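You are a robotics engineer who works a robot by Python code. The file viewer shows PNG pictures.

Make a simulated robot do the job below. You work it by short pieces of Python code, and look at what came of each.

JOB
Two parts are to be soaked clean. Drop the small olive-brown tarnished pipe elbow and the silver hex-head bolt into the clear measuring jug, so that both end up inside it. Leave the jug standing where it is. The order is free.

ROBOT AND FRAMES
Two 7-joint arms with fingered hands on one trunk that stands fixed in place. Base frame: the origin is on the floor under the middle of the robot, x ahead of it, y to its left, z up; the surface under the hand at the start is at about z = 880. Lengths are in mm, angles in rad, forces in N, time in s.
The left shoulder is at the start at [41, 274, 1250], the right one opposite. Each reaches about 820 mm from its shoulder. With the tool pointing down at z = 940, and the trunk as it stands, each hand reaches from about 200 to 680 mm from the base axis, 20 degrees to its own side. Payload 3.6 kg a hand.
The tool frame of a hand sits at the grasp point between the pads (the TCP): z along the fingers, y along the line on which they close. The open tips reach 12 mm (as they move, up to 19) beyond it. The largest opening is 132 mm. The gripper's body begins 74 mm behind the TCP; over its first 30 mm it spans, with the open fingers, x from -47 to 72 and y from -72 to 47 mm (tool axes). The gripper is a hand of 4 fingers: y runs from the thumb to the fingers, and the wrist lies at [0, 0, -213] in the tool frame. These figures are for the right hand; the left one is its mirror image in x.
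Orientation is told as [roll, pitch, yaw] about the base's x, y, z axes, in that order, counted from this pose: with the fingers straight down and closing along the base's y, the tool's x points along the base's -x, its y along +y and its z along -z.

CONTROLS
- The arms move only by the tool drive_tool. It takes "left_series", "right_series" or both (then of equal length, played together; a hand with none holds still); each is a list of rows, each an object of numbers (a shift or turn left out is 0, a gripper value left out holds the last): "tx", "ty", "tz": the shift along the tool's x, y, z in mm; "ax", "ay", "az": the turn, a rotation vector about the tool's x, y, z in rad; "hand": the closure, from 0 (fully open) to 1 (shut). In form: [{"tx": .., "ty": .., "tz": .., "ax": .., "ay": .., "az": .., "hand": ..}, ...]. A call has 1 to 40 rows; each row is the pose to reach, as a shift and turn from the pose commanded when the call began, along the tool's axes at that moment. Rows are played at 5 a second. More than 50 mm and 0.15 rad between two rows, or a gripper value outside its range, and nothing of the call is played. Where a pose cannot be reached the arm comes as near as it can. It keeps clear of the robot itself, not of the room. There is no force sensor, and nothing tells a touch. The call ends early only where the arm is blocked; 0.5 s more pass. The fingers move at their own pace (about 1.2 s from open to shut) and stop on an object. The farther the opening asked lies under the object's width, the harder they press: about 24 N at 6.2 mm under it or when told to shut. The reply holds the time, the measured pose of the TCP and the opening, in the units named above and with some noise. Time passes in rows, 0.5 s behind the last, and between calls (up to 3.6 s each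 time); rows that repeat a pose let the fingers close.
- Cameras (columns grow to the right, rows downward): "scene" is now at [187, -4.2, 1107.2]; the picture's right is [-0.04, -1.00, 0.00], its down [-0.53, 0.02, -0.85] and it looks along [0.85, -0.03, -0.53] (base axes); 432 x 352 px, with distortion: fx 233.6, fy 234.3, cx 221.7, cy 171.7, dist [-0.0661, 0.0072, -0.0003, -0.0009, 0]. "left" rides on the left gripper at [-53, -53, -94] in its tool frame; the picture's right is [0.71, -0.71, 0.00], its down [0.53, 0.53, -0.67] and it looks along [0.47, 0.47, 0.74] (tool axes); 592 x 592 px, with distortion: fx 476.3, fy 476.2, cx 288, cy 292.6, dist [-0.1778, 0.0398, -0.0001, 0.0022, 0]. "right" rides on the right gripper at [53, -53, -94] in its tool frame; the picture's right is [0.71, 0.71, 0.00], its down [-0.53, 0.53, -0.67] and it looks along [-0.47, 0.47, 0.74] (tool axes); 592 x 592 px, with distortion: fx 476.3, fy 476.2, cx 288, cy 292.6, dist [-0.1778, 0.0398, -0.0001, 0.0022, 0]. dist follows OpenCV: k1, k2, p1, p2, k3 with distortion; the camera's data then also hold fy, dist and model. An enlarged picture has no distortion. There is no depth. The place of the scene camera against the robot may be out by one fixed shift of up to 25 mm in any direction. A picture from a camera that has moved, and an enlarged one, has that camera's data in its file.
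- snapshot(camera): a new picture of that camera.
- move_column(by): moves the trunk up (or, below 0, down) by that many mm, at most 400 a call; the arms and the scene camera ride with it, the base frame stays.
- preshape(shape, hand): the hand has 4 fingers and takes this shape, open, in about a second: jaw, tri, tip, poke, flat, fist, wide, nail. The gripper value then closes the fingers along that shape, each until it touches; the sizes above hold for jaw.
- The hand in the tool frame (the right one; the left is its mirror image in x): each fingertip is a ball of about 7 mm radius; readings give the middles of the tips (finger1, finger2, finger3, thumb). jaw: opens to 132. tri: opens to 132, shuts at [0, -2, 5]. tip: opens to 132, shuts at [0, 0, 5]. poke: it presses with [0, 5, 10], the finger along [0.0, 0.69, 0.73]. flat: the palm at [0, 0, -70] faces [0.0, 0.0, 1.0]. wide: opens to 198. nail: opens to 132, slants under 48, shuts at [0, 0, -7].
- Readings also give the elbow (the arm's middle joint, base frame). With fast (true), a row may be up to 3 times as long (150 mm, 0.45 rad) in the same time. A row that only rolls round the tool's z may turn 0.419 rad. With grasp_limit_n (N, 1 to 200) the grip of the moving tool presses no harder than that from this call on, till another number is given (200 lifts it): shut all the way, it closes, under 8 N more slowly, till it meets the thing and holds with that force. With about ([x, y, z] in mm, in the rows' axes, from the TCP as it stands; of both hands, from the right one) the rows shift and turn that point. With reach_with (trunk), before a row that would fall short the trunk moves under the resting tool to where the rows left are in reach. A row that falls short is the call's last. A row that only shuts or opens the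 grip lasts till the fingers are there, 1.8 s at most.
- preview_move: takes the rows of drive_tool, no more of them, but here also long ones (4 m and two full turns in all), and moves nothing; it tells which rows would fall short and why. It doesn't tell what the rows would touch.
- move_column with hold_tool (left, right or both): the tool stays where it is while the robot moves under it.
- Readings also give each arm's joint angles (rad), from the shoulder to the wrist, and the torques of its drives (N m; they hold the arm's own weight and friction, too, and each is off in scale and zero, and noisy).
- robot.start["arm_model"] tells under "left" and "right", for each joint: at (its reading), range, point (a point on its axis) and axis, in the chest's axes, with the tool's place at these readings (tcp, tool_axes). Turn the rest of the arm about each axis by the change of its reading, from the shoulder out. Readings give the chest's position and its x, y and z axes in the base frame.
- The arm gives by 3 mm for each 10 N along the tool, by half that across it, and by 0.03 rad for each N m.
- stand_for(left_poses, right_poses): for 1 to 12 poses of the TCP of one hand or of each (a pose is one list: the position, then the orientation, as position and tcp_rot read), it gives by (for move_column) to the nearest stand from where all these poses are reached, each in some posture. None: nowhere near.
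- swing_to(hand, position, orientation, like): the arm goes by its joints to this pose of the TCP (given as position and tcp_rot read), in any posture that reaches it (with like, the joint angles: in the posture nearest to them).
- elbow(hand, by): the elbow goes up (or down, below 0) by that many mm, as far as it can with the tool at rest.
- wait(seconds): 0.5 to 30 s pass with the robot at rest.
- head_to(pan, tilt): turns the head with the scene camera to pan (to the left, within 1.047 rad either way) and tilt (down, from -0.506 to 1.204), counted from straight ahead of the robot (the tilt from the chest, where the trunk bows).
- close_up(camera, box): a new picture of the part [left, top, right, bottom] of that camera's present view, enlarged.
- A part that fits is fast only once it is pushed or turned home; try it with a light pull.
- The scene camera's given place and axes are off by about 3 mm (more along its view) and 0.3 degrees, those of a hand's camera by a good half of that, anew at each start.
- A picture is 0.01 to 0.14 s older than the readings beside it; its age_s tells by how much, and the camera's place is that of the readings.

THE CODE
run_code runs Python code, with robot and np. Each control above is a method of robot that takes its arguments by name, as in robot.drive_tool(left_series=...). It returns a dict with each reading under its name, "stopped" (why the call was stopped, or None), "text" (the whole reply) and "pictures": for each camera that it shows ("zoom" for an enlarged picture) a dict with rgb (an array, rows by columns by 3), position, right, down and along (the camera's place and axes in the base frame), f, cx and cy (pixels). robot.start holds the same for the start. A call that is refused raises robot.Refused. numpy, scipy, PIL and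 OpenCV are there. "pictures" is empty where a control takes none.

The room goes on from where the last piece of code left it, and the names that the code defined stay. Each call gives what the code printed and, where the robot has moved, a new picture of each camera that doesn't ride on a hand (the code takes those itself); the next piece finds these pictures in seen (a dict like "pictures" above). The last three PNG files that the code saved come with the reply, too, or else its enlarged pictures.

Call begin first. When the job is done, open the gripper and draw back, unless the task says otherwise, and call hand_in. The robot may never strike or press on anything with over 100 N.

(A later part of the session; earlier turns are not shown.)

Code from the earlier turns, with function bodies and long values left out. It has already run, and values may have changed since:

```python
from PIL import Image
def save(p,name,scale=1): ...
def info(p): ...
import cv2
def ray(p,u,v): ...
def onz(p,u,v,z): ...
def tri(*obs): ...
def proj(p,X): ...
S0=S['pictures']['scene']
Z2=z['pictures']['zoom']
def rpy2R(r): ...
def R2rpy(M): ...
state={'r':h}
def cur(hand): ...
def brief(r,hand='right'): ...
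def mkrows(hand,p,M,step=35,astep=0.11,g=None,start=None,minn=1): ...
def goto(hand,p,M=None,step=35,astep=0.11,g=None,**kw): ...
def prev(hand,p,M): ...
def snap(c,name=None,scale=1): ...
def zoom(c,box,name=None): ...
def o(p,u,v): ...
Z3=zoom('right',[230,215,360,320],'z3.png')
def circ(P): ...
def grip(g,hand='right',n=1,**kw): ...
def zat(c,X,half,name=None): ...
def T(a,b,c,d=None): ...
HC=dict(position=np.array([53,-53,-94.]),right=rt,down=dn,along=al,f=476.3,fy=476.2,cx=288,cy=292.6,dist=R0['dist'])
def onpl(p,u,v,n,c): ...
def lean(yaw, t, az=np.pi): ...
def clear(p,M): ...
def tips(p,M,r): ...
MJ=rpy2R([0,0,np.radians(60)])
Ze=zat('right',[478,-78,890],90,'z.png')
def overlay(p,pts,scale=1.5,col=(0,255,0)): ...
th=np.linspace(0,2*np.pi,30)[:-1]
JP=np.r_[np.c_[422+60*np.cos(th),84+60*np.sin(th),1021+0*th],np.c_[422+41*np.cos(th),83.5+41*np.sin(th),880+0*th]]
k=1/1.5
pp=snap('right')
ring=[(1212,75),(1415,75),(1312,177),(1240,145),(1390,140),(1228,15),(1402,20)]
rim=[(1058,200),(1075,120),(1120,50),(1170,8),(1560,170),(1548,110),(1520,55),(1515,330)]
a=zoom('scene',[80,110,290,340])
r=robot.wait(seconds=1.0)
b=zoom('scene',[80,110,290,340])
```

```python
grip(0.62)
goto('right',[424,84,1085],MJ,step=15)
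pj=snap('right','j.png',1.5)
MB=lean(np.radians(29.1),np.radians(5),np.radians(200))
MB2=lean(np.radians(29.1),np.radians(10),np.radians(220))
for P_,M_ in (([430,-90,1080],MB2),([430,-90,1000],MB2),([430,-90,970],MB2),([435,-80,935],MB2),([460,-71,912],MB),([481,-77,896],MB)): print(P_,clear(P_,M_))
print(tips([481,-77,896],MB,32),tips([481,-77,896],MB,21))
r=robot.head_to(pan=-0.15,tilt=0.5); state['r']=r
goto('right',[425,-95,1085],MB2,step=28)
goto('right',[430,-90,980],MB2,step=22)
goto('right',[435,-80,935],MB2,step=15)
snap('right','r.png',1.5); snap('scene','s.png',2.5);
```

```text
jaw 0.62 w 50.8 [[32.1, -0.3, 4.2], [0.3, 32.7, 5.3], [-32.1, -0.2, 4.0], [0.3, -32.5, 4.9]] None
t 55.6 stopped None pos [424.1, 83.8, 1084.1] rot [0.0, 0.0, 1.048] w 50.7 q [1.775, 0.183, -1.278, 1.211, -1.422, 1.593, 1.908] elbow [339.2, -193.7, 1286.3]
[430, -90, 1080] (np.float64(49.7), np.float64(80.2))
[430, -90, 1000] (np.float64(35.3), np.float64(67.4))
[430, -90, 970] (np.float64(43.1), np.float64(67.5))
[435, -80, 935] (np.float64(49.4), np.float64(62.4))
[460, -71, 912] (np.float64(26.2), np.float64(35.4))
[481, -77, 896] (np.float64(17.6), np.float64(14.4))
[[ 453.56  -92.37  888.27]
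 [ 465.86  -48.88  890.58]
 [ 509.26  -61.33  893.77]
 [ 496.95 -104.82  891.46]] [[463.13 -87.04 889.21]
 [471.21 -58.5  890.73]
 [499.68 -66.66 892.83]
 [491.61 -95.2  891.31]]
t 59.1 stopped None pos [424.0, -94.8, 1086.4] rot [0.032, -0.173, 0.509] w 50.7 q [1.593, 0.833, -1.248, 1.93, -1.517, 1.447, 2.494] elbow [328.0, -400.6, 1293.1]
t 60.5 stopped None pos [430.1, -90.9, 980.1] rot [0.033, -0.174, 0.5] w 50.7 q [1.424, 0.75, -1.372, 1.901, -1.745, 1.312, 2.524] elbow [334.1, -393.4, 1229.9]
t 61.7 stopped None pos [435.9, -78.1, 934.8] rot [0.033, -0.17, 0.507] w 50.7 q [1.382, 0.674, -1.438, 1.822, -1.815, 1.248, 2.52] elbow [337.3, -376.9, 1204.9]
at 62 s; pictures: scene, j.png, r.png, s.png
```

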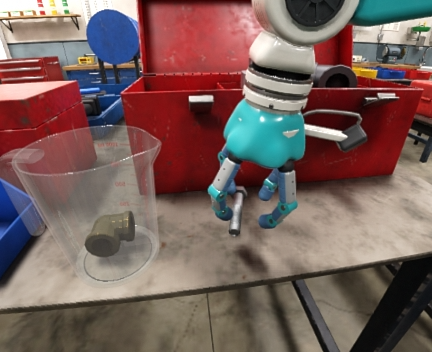

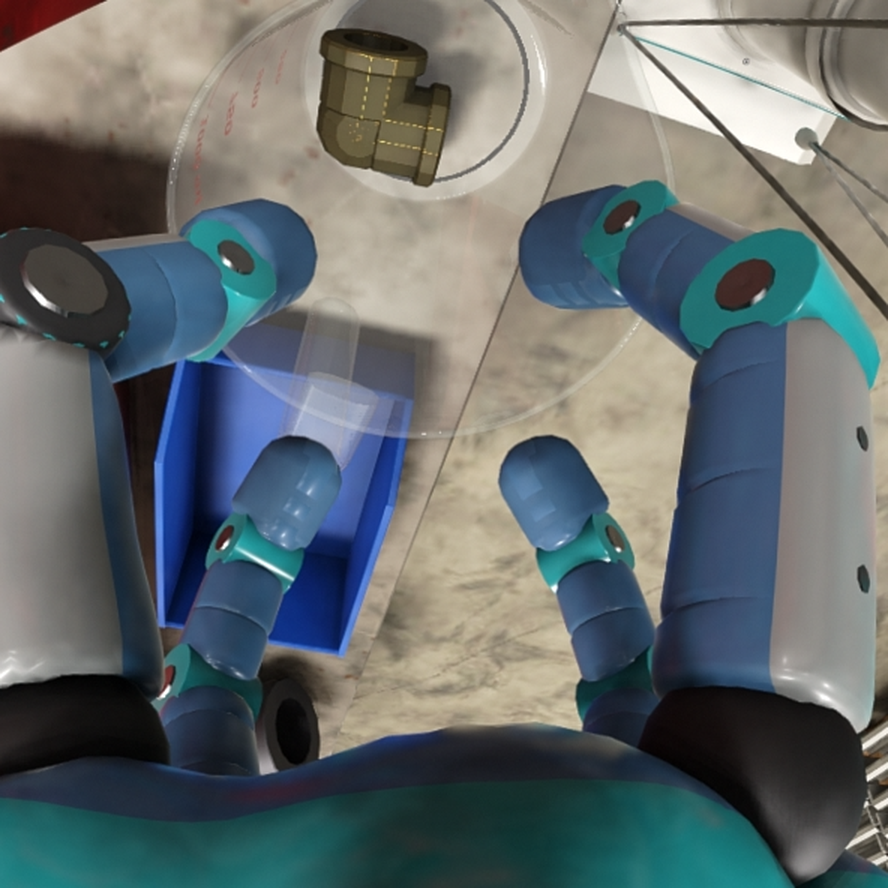

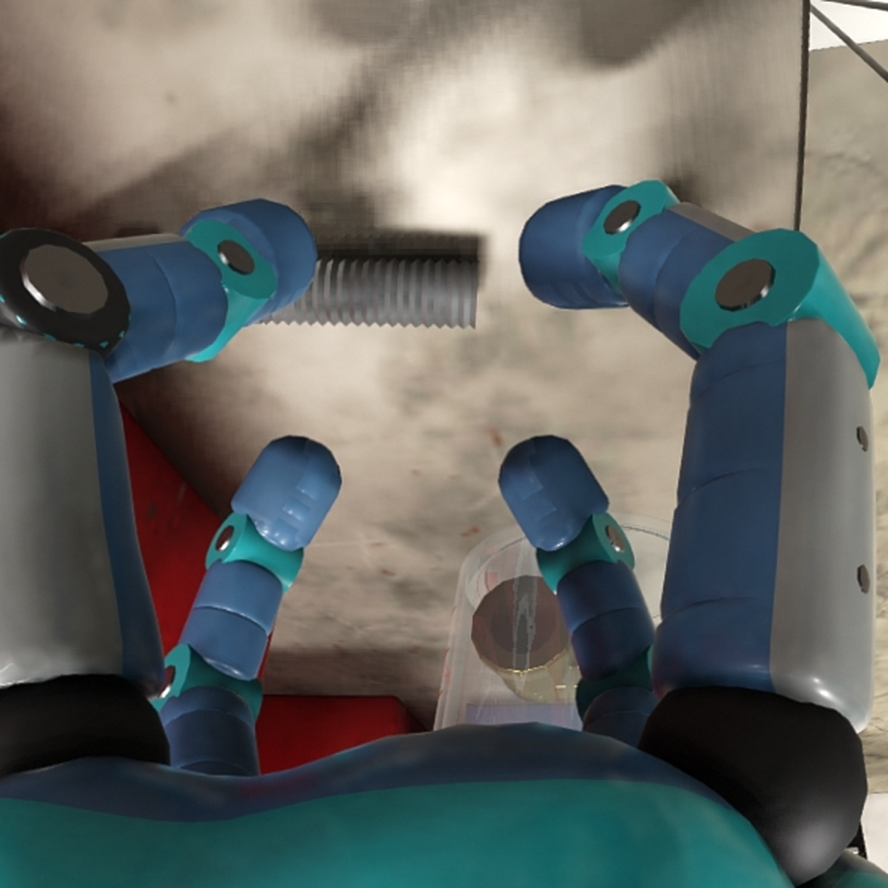

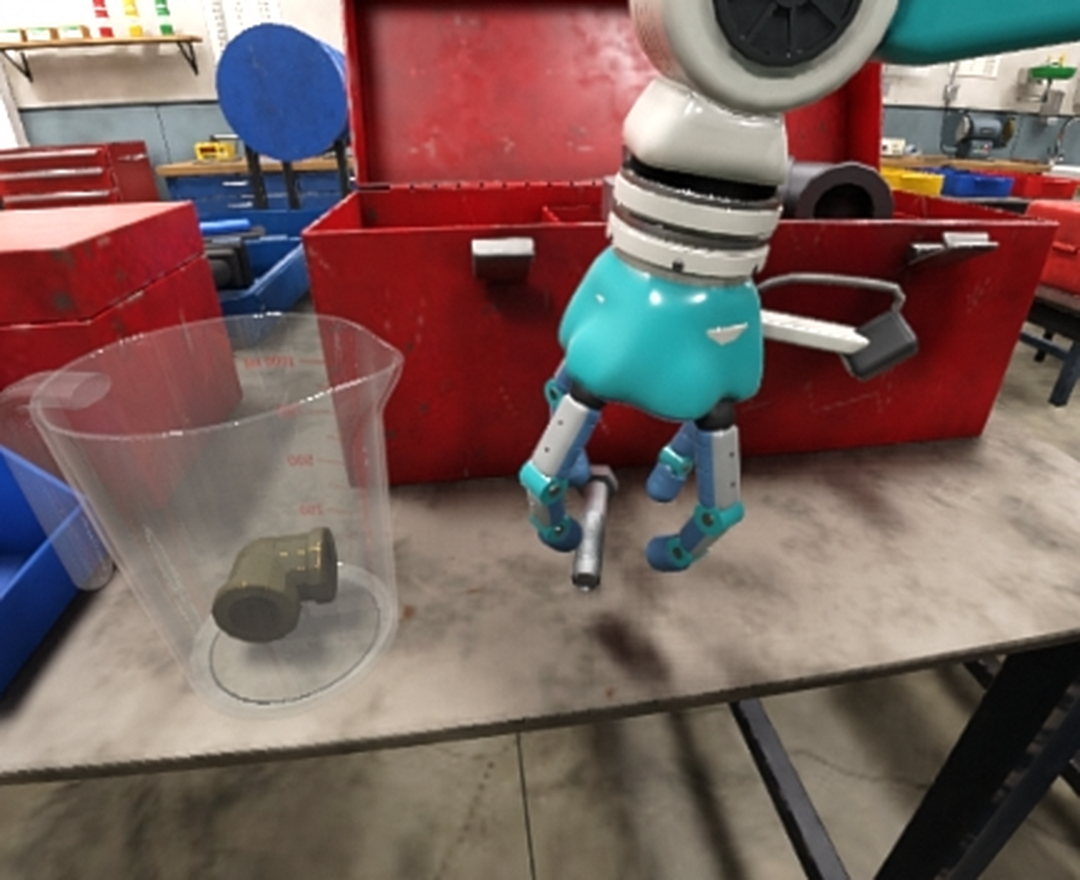

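```python
pb=snap('right')
print('tip',tri((Z3,491,210),(Ze,505,388),(pb,477/1.5,294/1.5)), onz(pb,477/1.5,294/1.5,890), onz(pb,320/1.5,291/1.5,892))
goto('right',[460,-71,915],MB,step=12,astep=0.04)
goto('right',[480,-76.7,903],MB,step=7)
BP=[np.array([434.4,-63.7,891])+s_*np.array([75.9,-21.6,3.3]) for s_ in np.linspace(0,1.12,15)]
Image.fromarray(overlay(snap('right'),BP)).save('r.png')
zoom('scene',[160,60,320,260],'s.png');
```

```text
tip (array([435.08, -63.2 , 888.42]), [0.7, 0.2, 0.6]) [434.8 -65.1 890. ] [468.49 -74.93 892.  ]
t 62.7 stopped None pos [461.1, -71.5, 914.8] rot [-0.01, -0.079, 0.506] w 50.7 q [1.393, 0.559, -1.461, 1.6, -1.747, 1.299, 2.405] elbow [346.4, -344.5, 1195.0]
t 63.9 stopped None pos [479.3, -76.9, 903.5] rot [-0.014, -0.089, 0.506] w 50.7 q [1.377, 0.543, -1.466, 1.52, -1.754, 1.276, 2.34] elbow [343.2, -338.6, 1192.7]
at 64 s; pictures: scene, r.png, s.png
```

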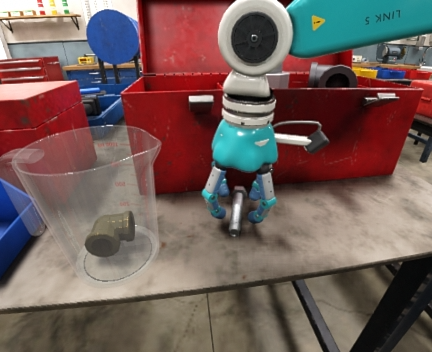

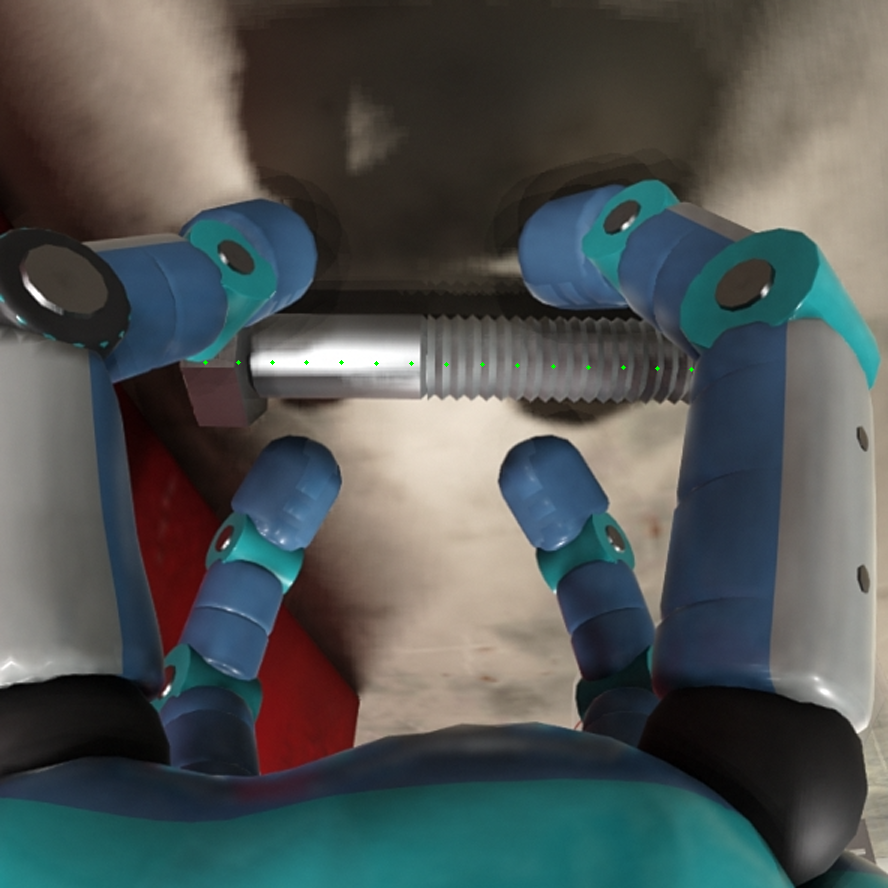

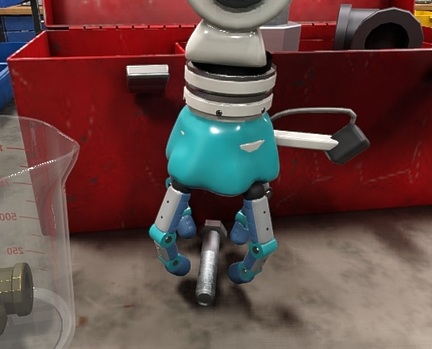

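```python
grip(0.67)
goto('right',[480.5,-77,894.3],MB,step=3)
print(tips(*cur('right'),27), state['r']['right_fingertips'])
a=snap('right')
grip(1.0,n=5,grasp_limit_n=12)
brief(state['r'])
b=snap('right')
Image.fromarray(np.hstack([a['rgb'],b['rgb']])).resize((1776,888),Image.LANCZOS).save('r.png')
zoom('scene',[190,160,290,250],'s.png');
```

```text
jaw 0.67 w 42.0 [[27.2, -0.1, 4.5], [-0.6, 28.6, 5.0], [-27.5, -0.1, 4.8], [0.2, -29.0, 5.0]] None
t 65.9 stopped None pos [480.1, -77.6, 895.9] rot [-0.014, -0.089, 0.506] w 42.5 q [1.365, 0.536, -1.473, 1.506, -1.765, 1.264, 2.335] elbow [346.4, -338.3, 1183.5]
[[ 457.    -90.48  888.52]
 [ 467.47  -53.82  890.54]
 [ 504.05  -64.41  893.32]
 [ 493.58 -101.08  891.3 ]] [[27.2, -0.1, 4.5], [0.7, 28.1, 5.7], [-29.2, -0.4, 6.2], [0.2, -29.0, 5.0]]
jaw 1.0 w 23.4 [[15.9, 0.2, 6.0], [0.3, 16.3, 5.9], [-15.7, 0.0, 5.1], [0.0, -17.2, 4.1]] None
t 68.0 stopped None pos [479.5, -77.3, 894.8] rot [-0.016, -0.087, 0.509] w 23.4 q [1.365, 0.536, -1.475, 1.506, -1.766, 1.262, 2.335] elbow [346.4, -338.3, 1183.5]
at 68 s; pictures: scene, r.png, s.png
```

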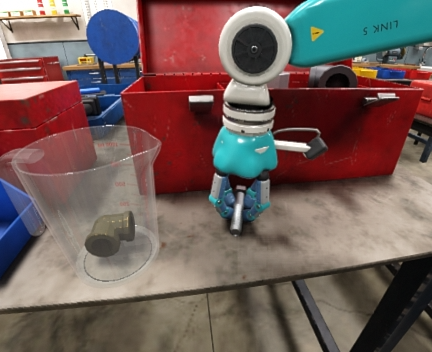

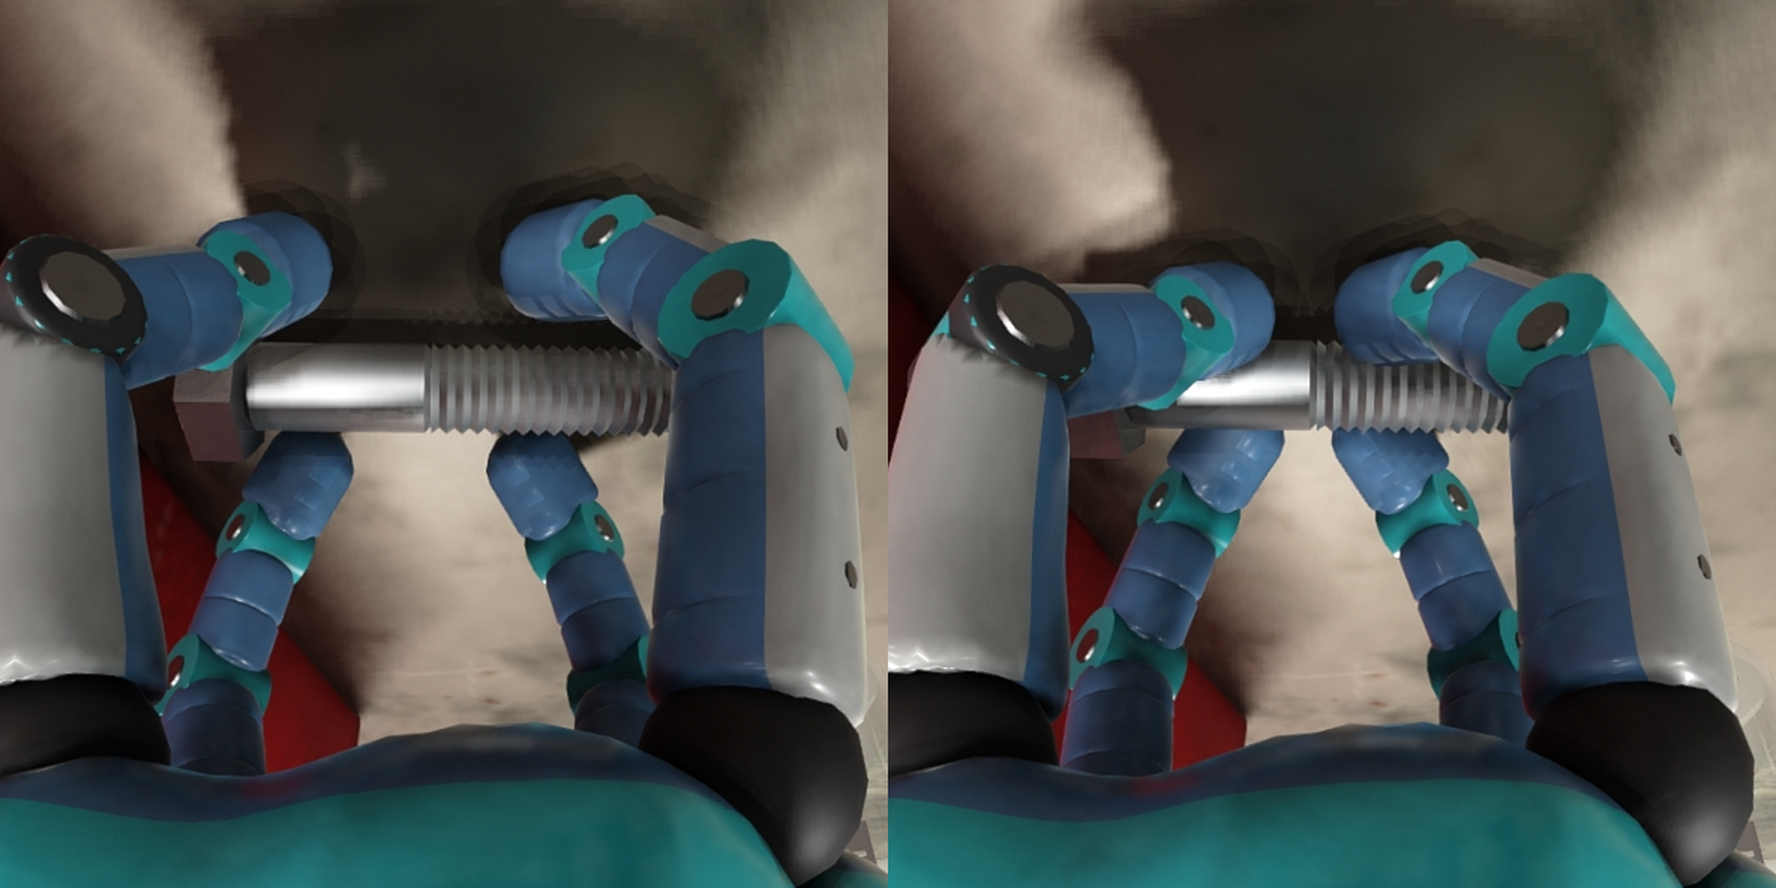

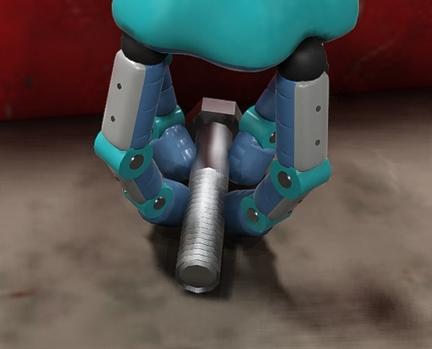

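```python
goto('right',[476,-78,906],MB,step=4)
a=snap('right')
goto('right',[440,-88,930],MB,step=10)
print(state['r']['right_fingertips'])
b=snap('right')
Image.fromarray(np.hstack([a['rgb'],b['rgb']])).resize((1776,888),Image.LANCZOS).save('r.png')
zoom('scene',[180,130,320,260],'s.png');
```

```text
t 69.0 stopped None pos [476.4, -78.6, 906.0] rot [-0.016, -0.087, 0.509] w 22.7 q [1.379, 0.552, -1.464, 1.539, -1.754, 1.279, 2.351] elbow [344.6, -343.2, 1190.7]
t 70.4 stopped None pos [439.9, -87.8, 930.0] rot [-0.016, -0.088, 0.509] w 22.6 q [1.396, 0.641, -1.45, 1.745, -1.761, 1.318, 2.471] elbow [343.1, -365.0, 1206.8]
[[15.9, 0.2, 6.0], [0.0, 15.6, 5.2], [-15.7, 0.0, 5.1], [0.0, -17.2, 4.1]]
at 70 s; pictures: scene, r.png, s.png
```

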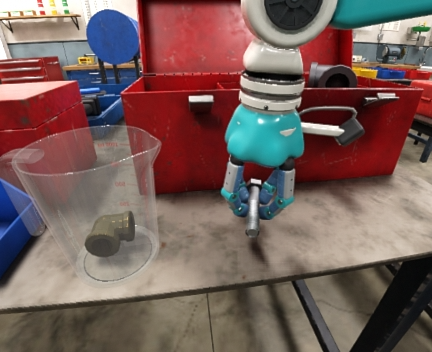

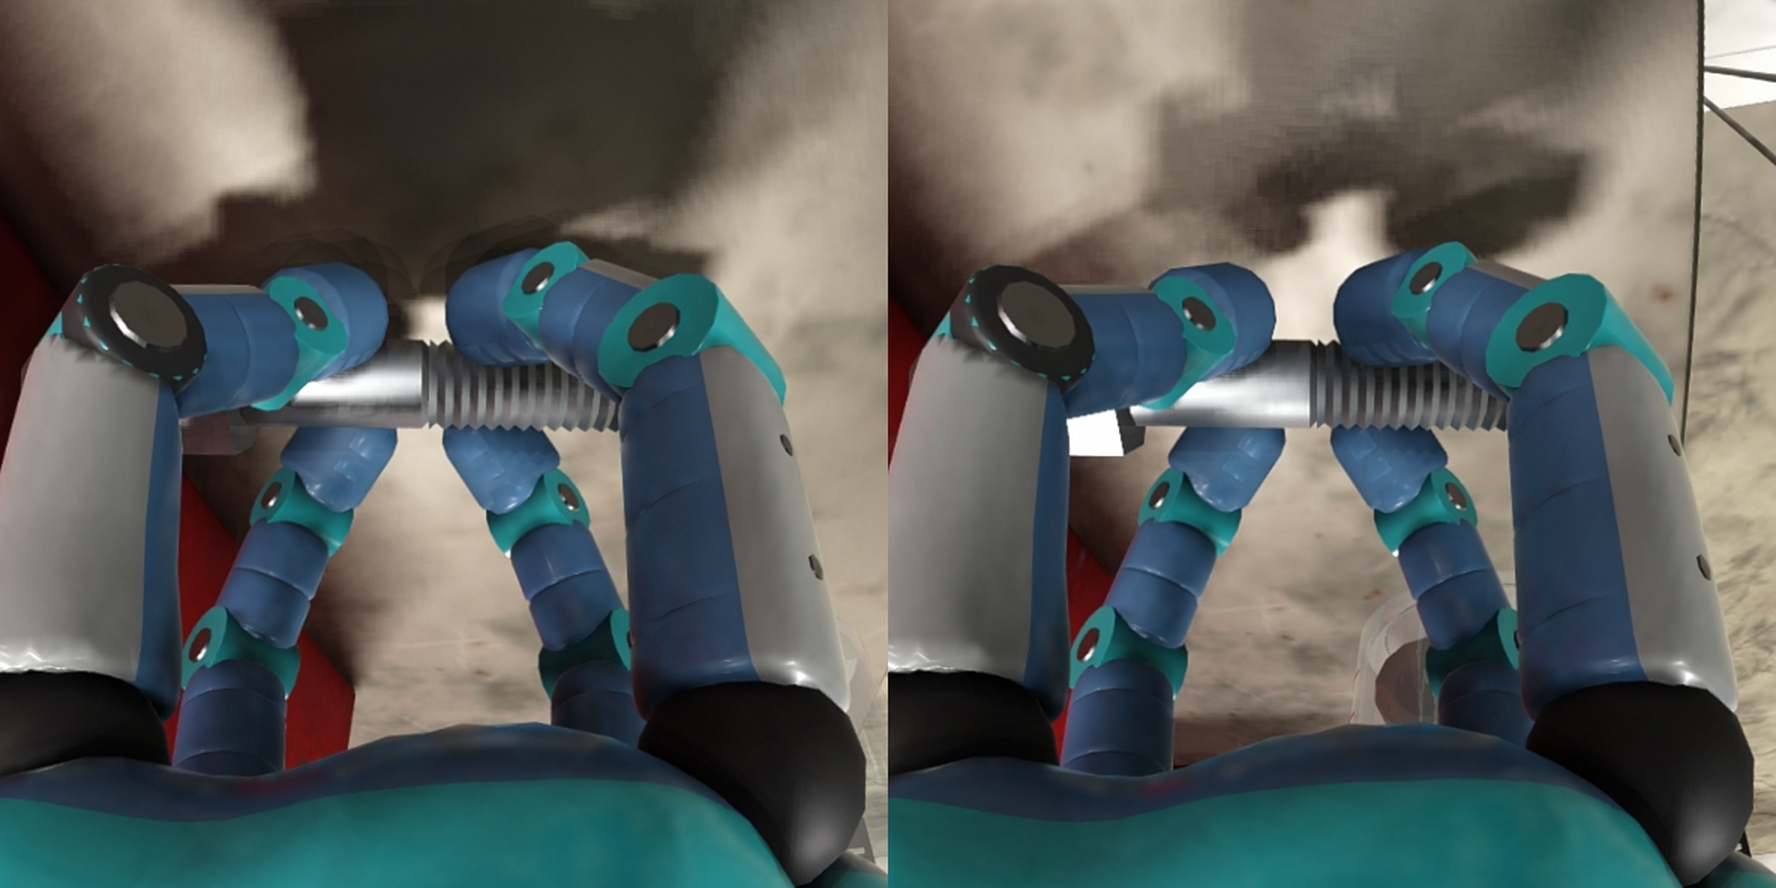

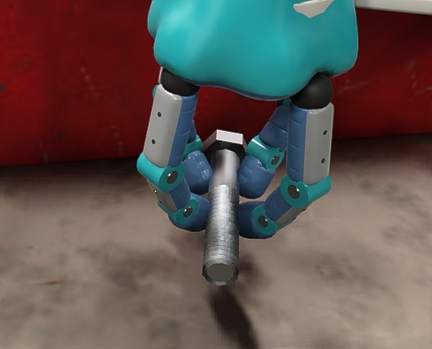

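```python
k=1/1.5
rim=[(171,200),(187,120),(232,50),(280,10),(672,170),(660,110),(632,55),(640,322),(425,434),(300,405),(520,415)]
print(circ([onz(pj,u*k-0.2,v*k-0.2,1021) for u,v in rim]))
goto('right',[425,-100,1000],MB,step=20)
goto('right',[425,-100,1085],MJ,step=20,astep=0.09)
r=robot.head_to(pan=0.1,tilt=0.35); state['r']=r
goto('right',[426.5,84,1075],MJ,step=24)
JP=np.r_[np.c_[426.5+60*np.cos(th),84+60*np.sin(th),1021+0*th],np.c_[427.5+41*np.cos(th),83.5+41*np.sin(th),881+0*th]]
pk=snap('right')
Image.fromarray(overlay(pk,JP)).save('r.png')
snap('scene','s.png',2.5);
print(state['r']['right_fingertips'])
```

```text
(array([425.98,  87.05]), np.float64(60.7), array([-0. , -0.2, -0.3, -0.3, -0.9,  0.3,  1.4, -0.4,  0.3,  0.6, -0.5]))
t 71.6 stopped None pos [426.0, -102.8, 1000.2] rot [-0.009, -0.091, 0.506] w 22.6 q [1.487, 0.752, -1.372, 1.881, -1.639, 1.4, 2.498] elbow [333.5, -386.8, 1247.8]
t 73.5 stopped None pos [425.8, -95.9, 1083.7] rot [-0.001, 0.003, 1.053] w 22.6 q [1.62, 0.737, -1.267, 1.765, -1.407, 1.587, 1.881] elbow [337.9, -372.1, 1290.5]
t 76.7 stopped None pos [426.2, 82.2, 1075.9] rot [0.007, 0.0, 1.051] w 22.8 q [1.765, 0.187, -1.297, 1.216, -1.419, 1.573, 1.901] elbow [342.2, -195.5, 1284.9]
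[[15.9, 0.2, 6.0], [0.0, 15.6, 5.2], [-15.7, 0.0, 5.1], [0.0, -17.2, 4.1]]
at 77 s; pictures: scene, r.png, s.png
```

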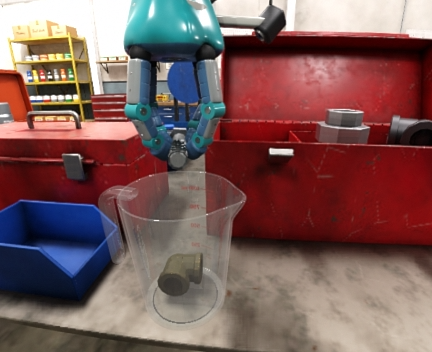

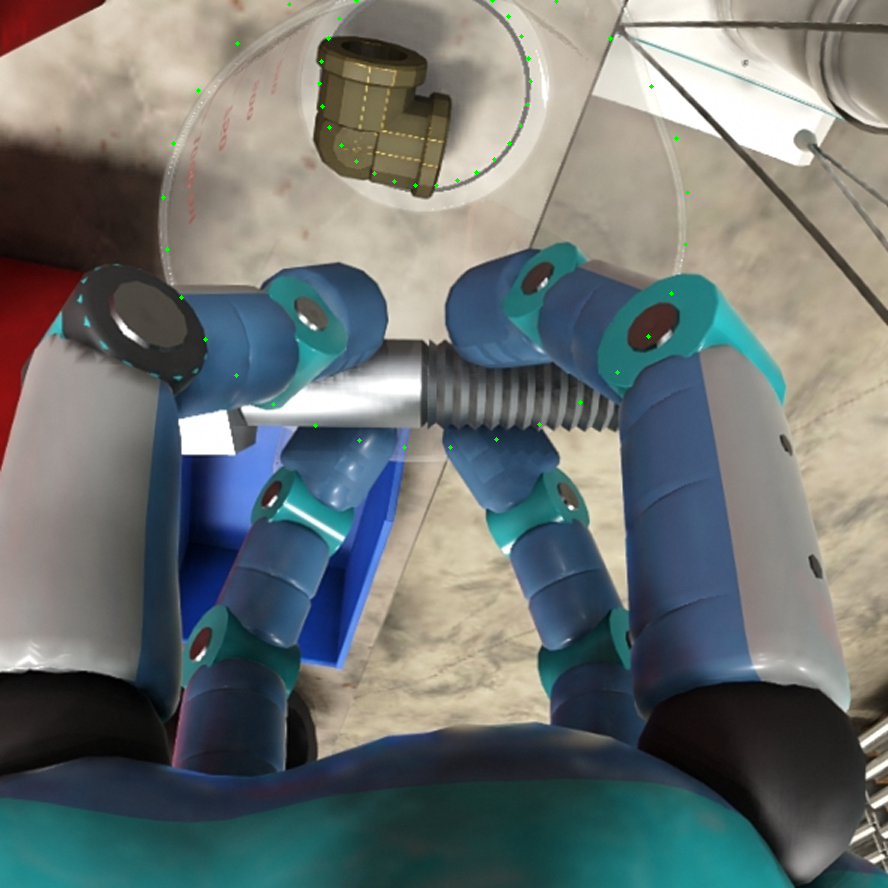

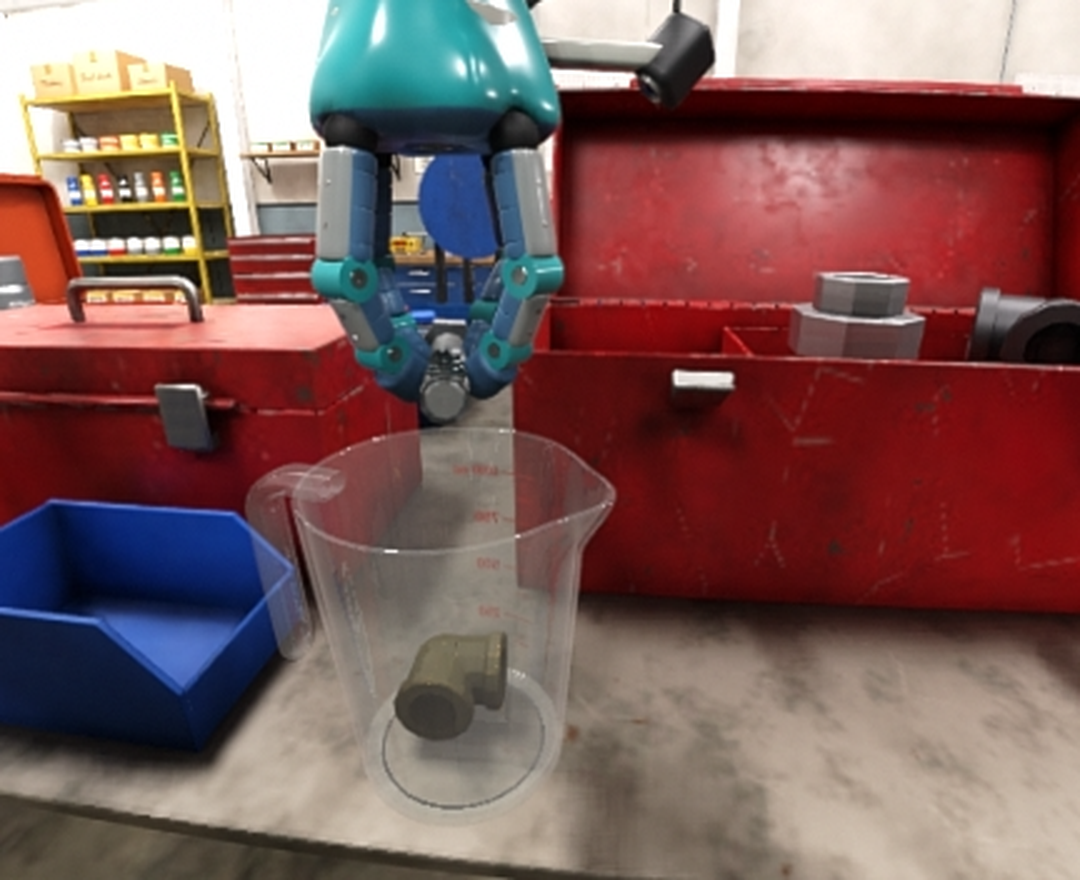

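```python
goto('right',[427.3,86.3,1040],MJ,step=12)
goto('right',[427.3,86.3,1003],MJ,step=7)
snap('right','r.png',1.5)
a=zoom('scene',[80,110,290,340]); save(a,'s.png',2)
```

```text
t 78.0 stopped None pos [426.1, 86.3, 1040.2] rot [0.0, -0.004, 1.042] w 22.8 q [1.717, 0.159, -1.339, 1.211, -1.463, 1.517, 1.915] elbow [343.6, -191.2, 1265.7]
t 79.7 stopped None pos [427.7, 87.6, 1001.9] rot [-0.003, 0.003, 1.05] w 22.8 q [1.663, 0.126, -1.388, 1.187, -1.501, 1.468, 1.897] elbow [343.0, -188.6, 1245.2]
at 80 s; pictures: scene, r.png, s.png
```

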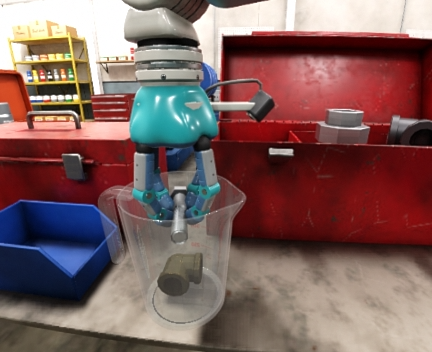

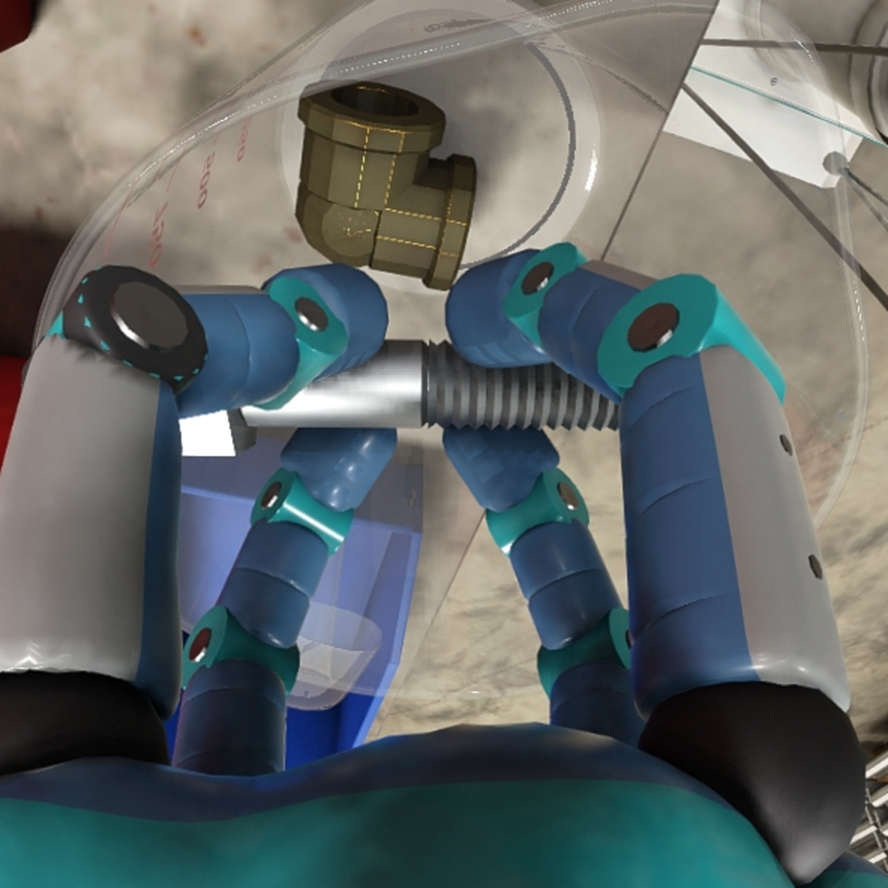

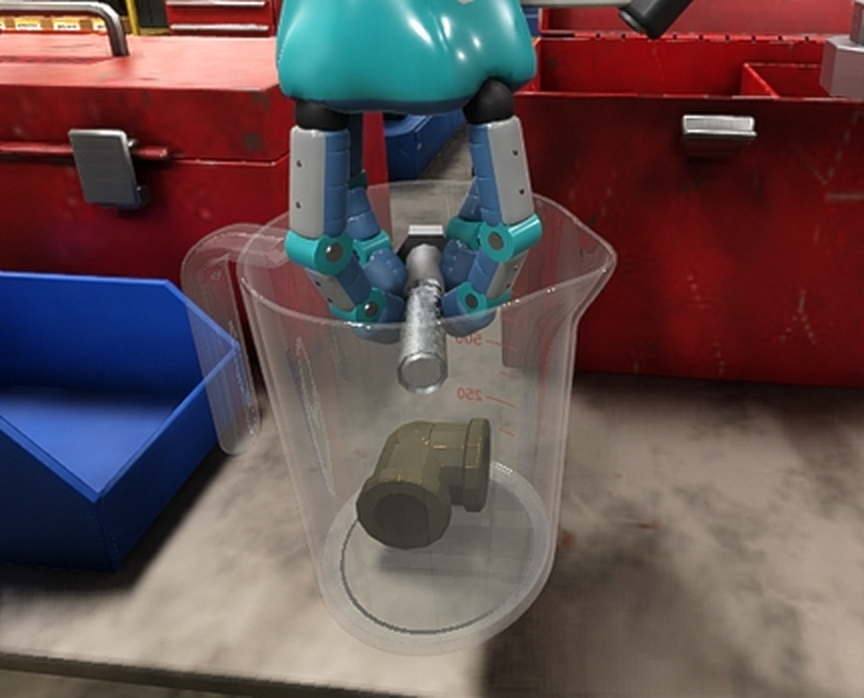

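```python
grip(0.70,n=5)
r=robot.wait(seconds=1.0); state['r']=r
snap('right','r.png',1.5)
a=zoom('scene',[80,110,290,340]); save(a,'s.png',2)
```

```text
jaw 0.7 w 38.6 [[25.4, -0.4, 5.3], [0.9, 26.0, 3.9], [-25.9, -0.2, 4.7], [0.8, -27.3, 7.0]] None
at 83 s; pictures: scene, r.png, s.png
```

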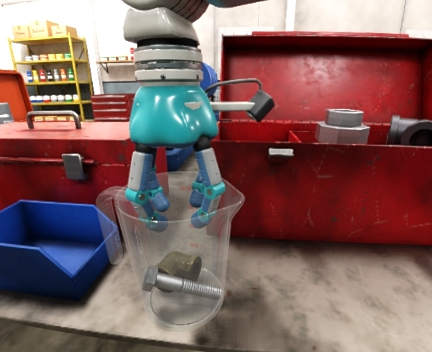

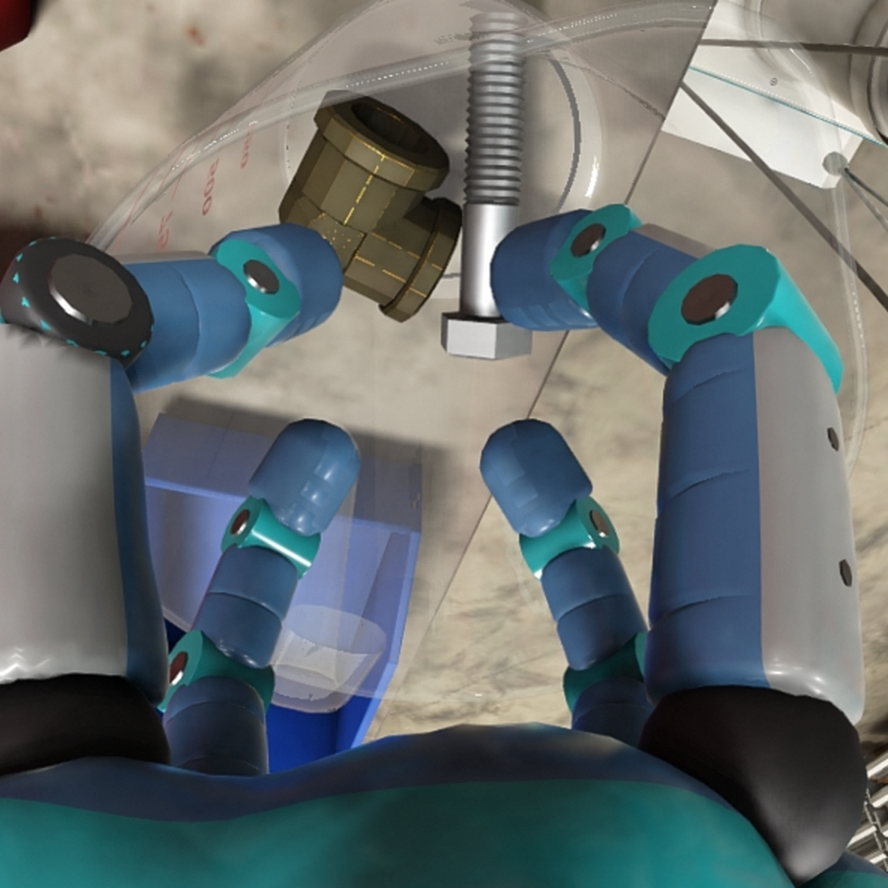

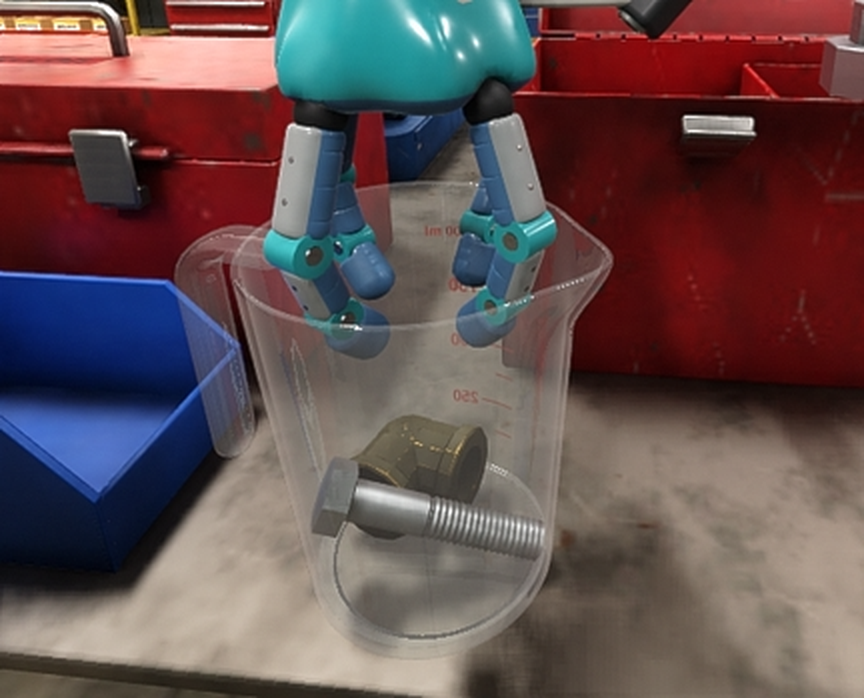

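```python
goto('right',[426,87.5,1085],MJ,step=12)
pf=snap('right')
goto('right',[400,-120,1160],rpy2R([0,0,0.7]),step=28,g=0.0,grasp_limit_n=200)
pg=snap('right')
goto('right',[380,-330,1230],rpy2R([0,0,0.2]),step=35)
r=robot.head_to(pan=-0.038,tilt=0.559); state['r']=r
r=robot.wait(seconds=3); state['r']=r
S9=snap('scene')
print(info(S9)['position'],S0['position'],S9['along'],S0['along'])
Image.fromarray(np.hstack([S0['rgb'],S9['rgb']])).resize((1728,704),Image.LANCZOS).save('s.png')
JP=np.r_[np.c_[424+60*np.cos(th),84+60*np.sin(th),1021+0*th],np.c_[425+41*np.cos(th),83+41*np.sin(th),881+0*th]]
Image.fromarray(np.hstack([overlay(pf,JP),overlay(pg,JP)])).save('r.png')
save(zoom('scene',[30,90,230,280]),'z.png',2)
```

```text
t 84.7 stopped None pos [429.0, 86.9, 1084.4] rot [0.003, -0.002, 1.043] w 39.4 q [1.787, 0.175, -1.295, 1.178, -1.405, 1.583, 1.888] elbow [339.5, -190.6, 1291.7]
t 86.8 stopped None pos [399.3, -119.6, 1159.6] rot [-0.006, -0.004, 0.703] w 131.1 q [1.735, 0.859, -1.194, 1.845, -1.251, 1.676, 2.251] elbow [317.1, -396.5, 1333.9]
t 88.8 stopped None pos [378.6, -331.4, 1230.9] rot [-0.003, 0.004, 0.197] w 131.1 q [1.695, 1.456, -1.108, 1.895, -1.108, 1.864, 2.278] elbow [191.7, -529.5, 1352.8]
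[ 186.8   -4.1 1103.5] [ 187.    -4.2 1107.2] [ 0.85 -0.03 -0.53] [ 0.85 -0.03 -0.53]
at 93 s; pictures: scene, s.png, r.png, z.png
```

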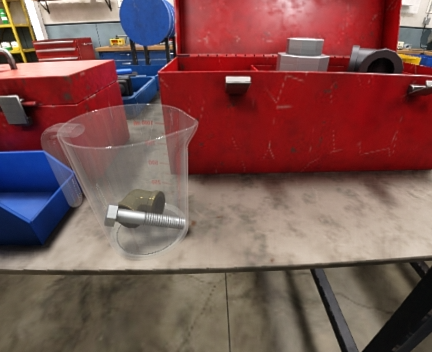

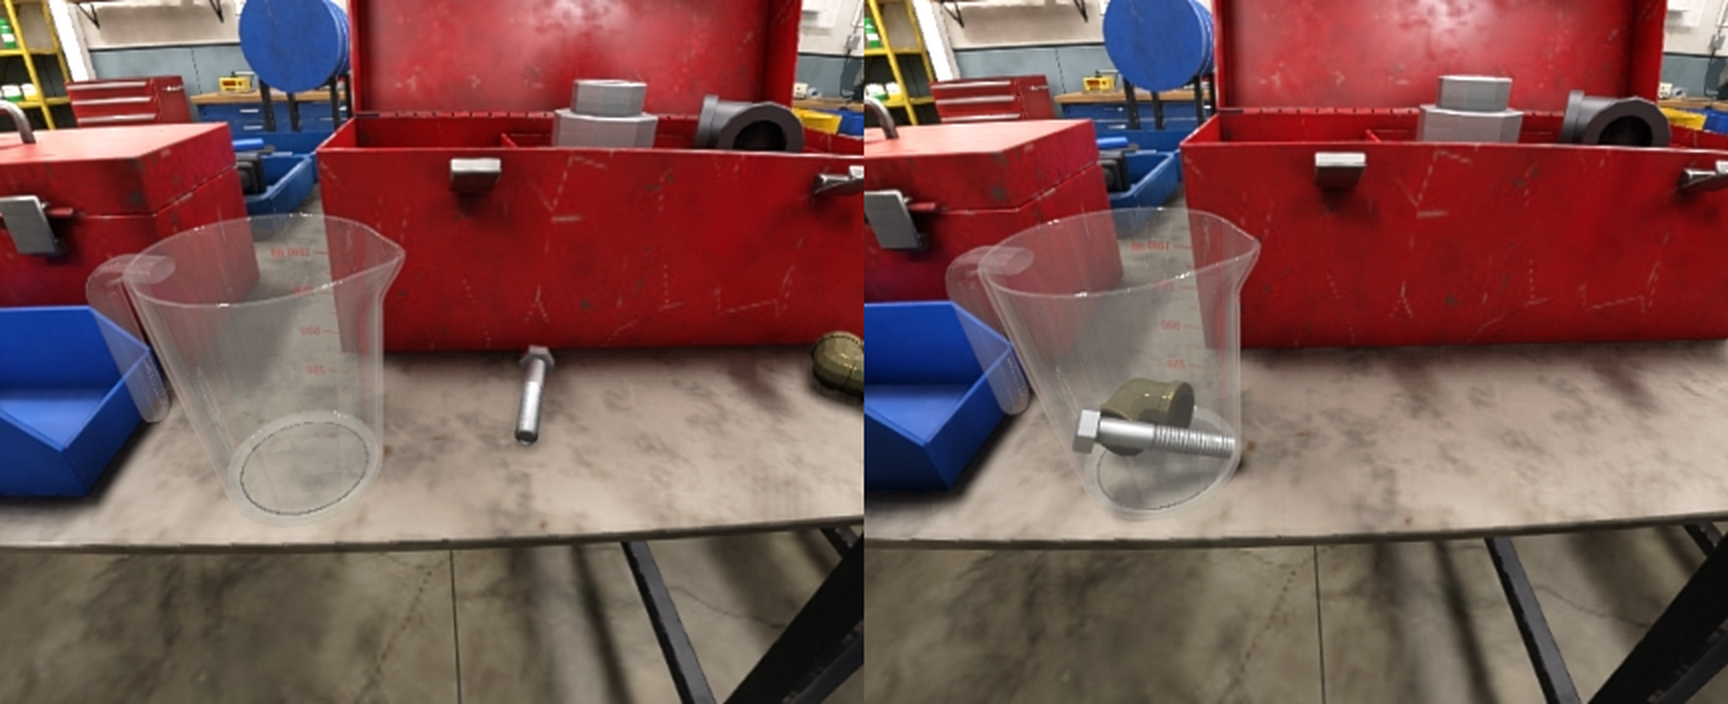

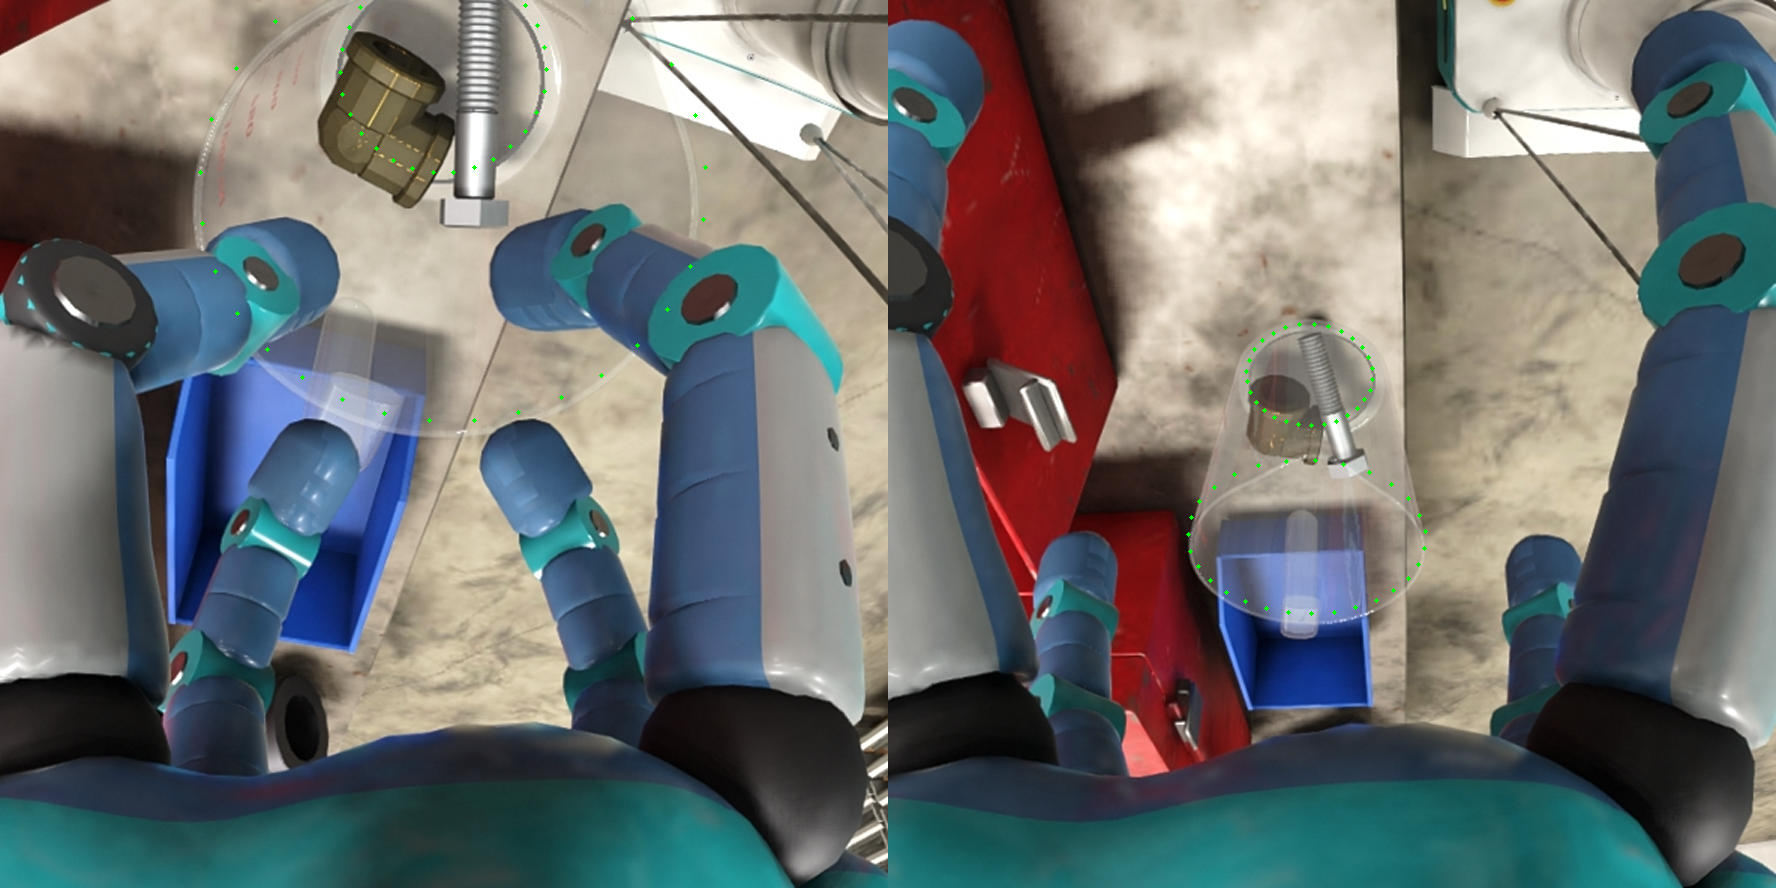

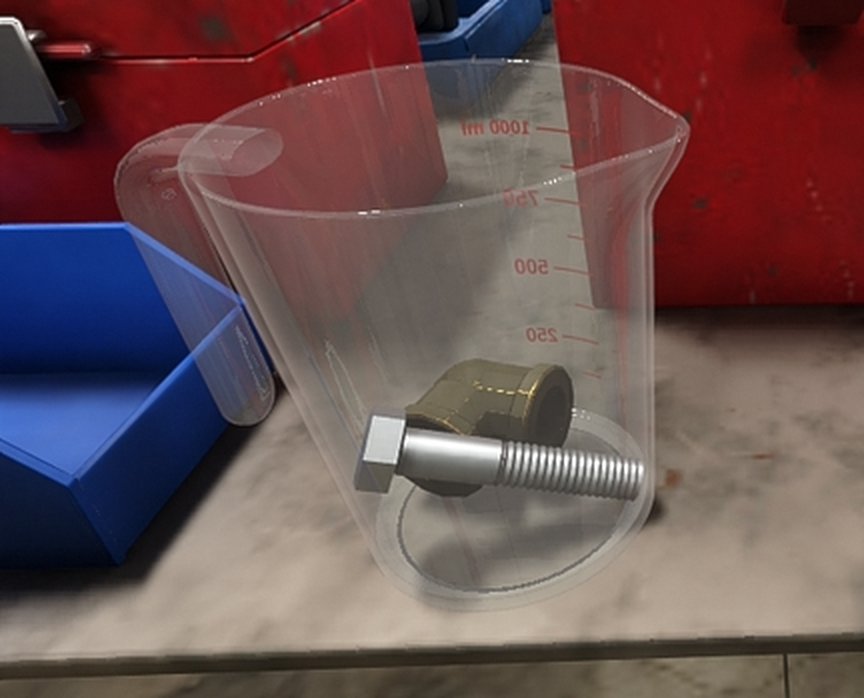

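Request:
hand_in()

```text
Handed in.
```

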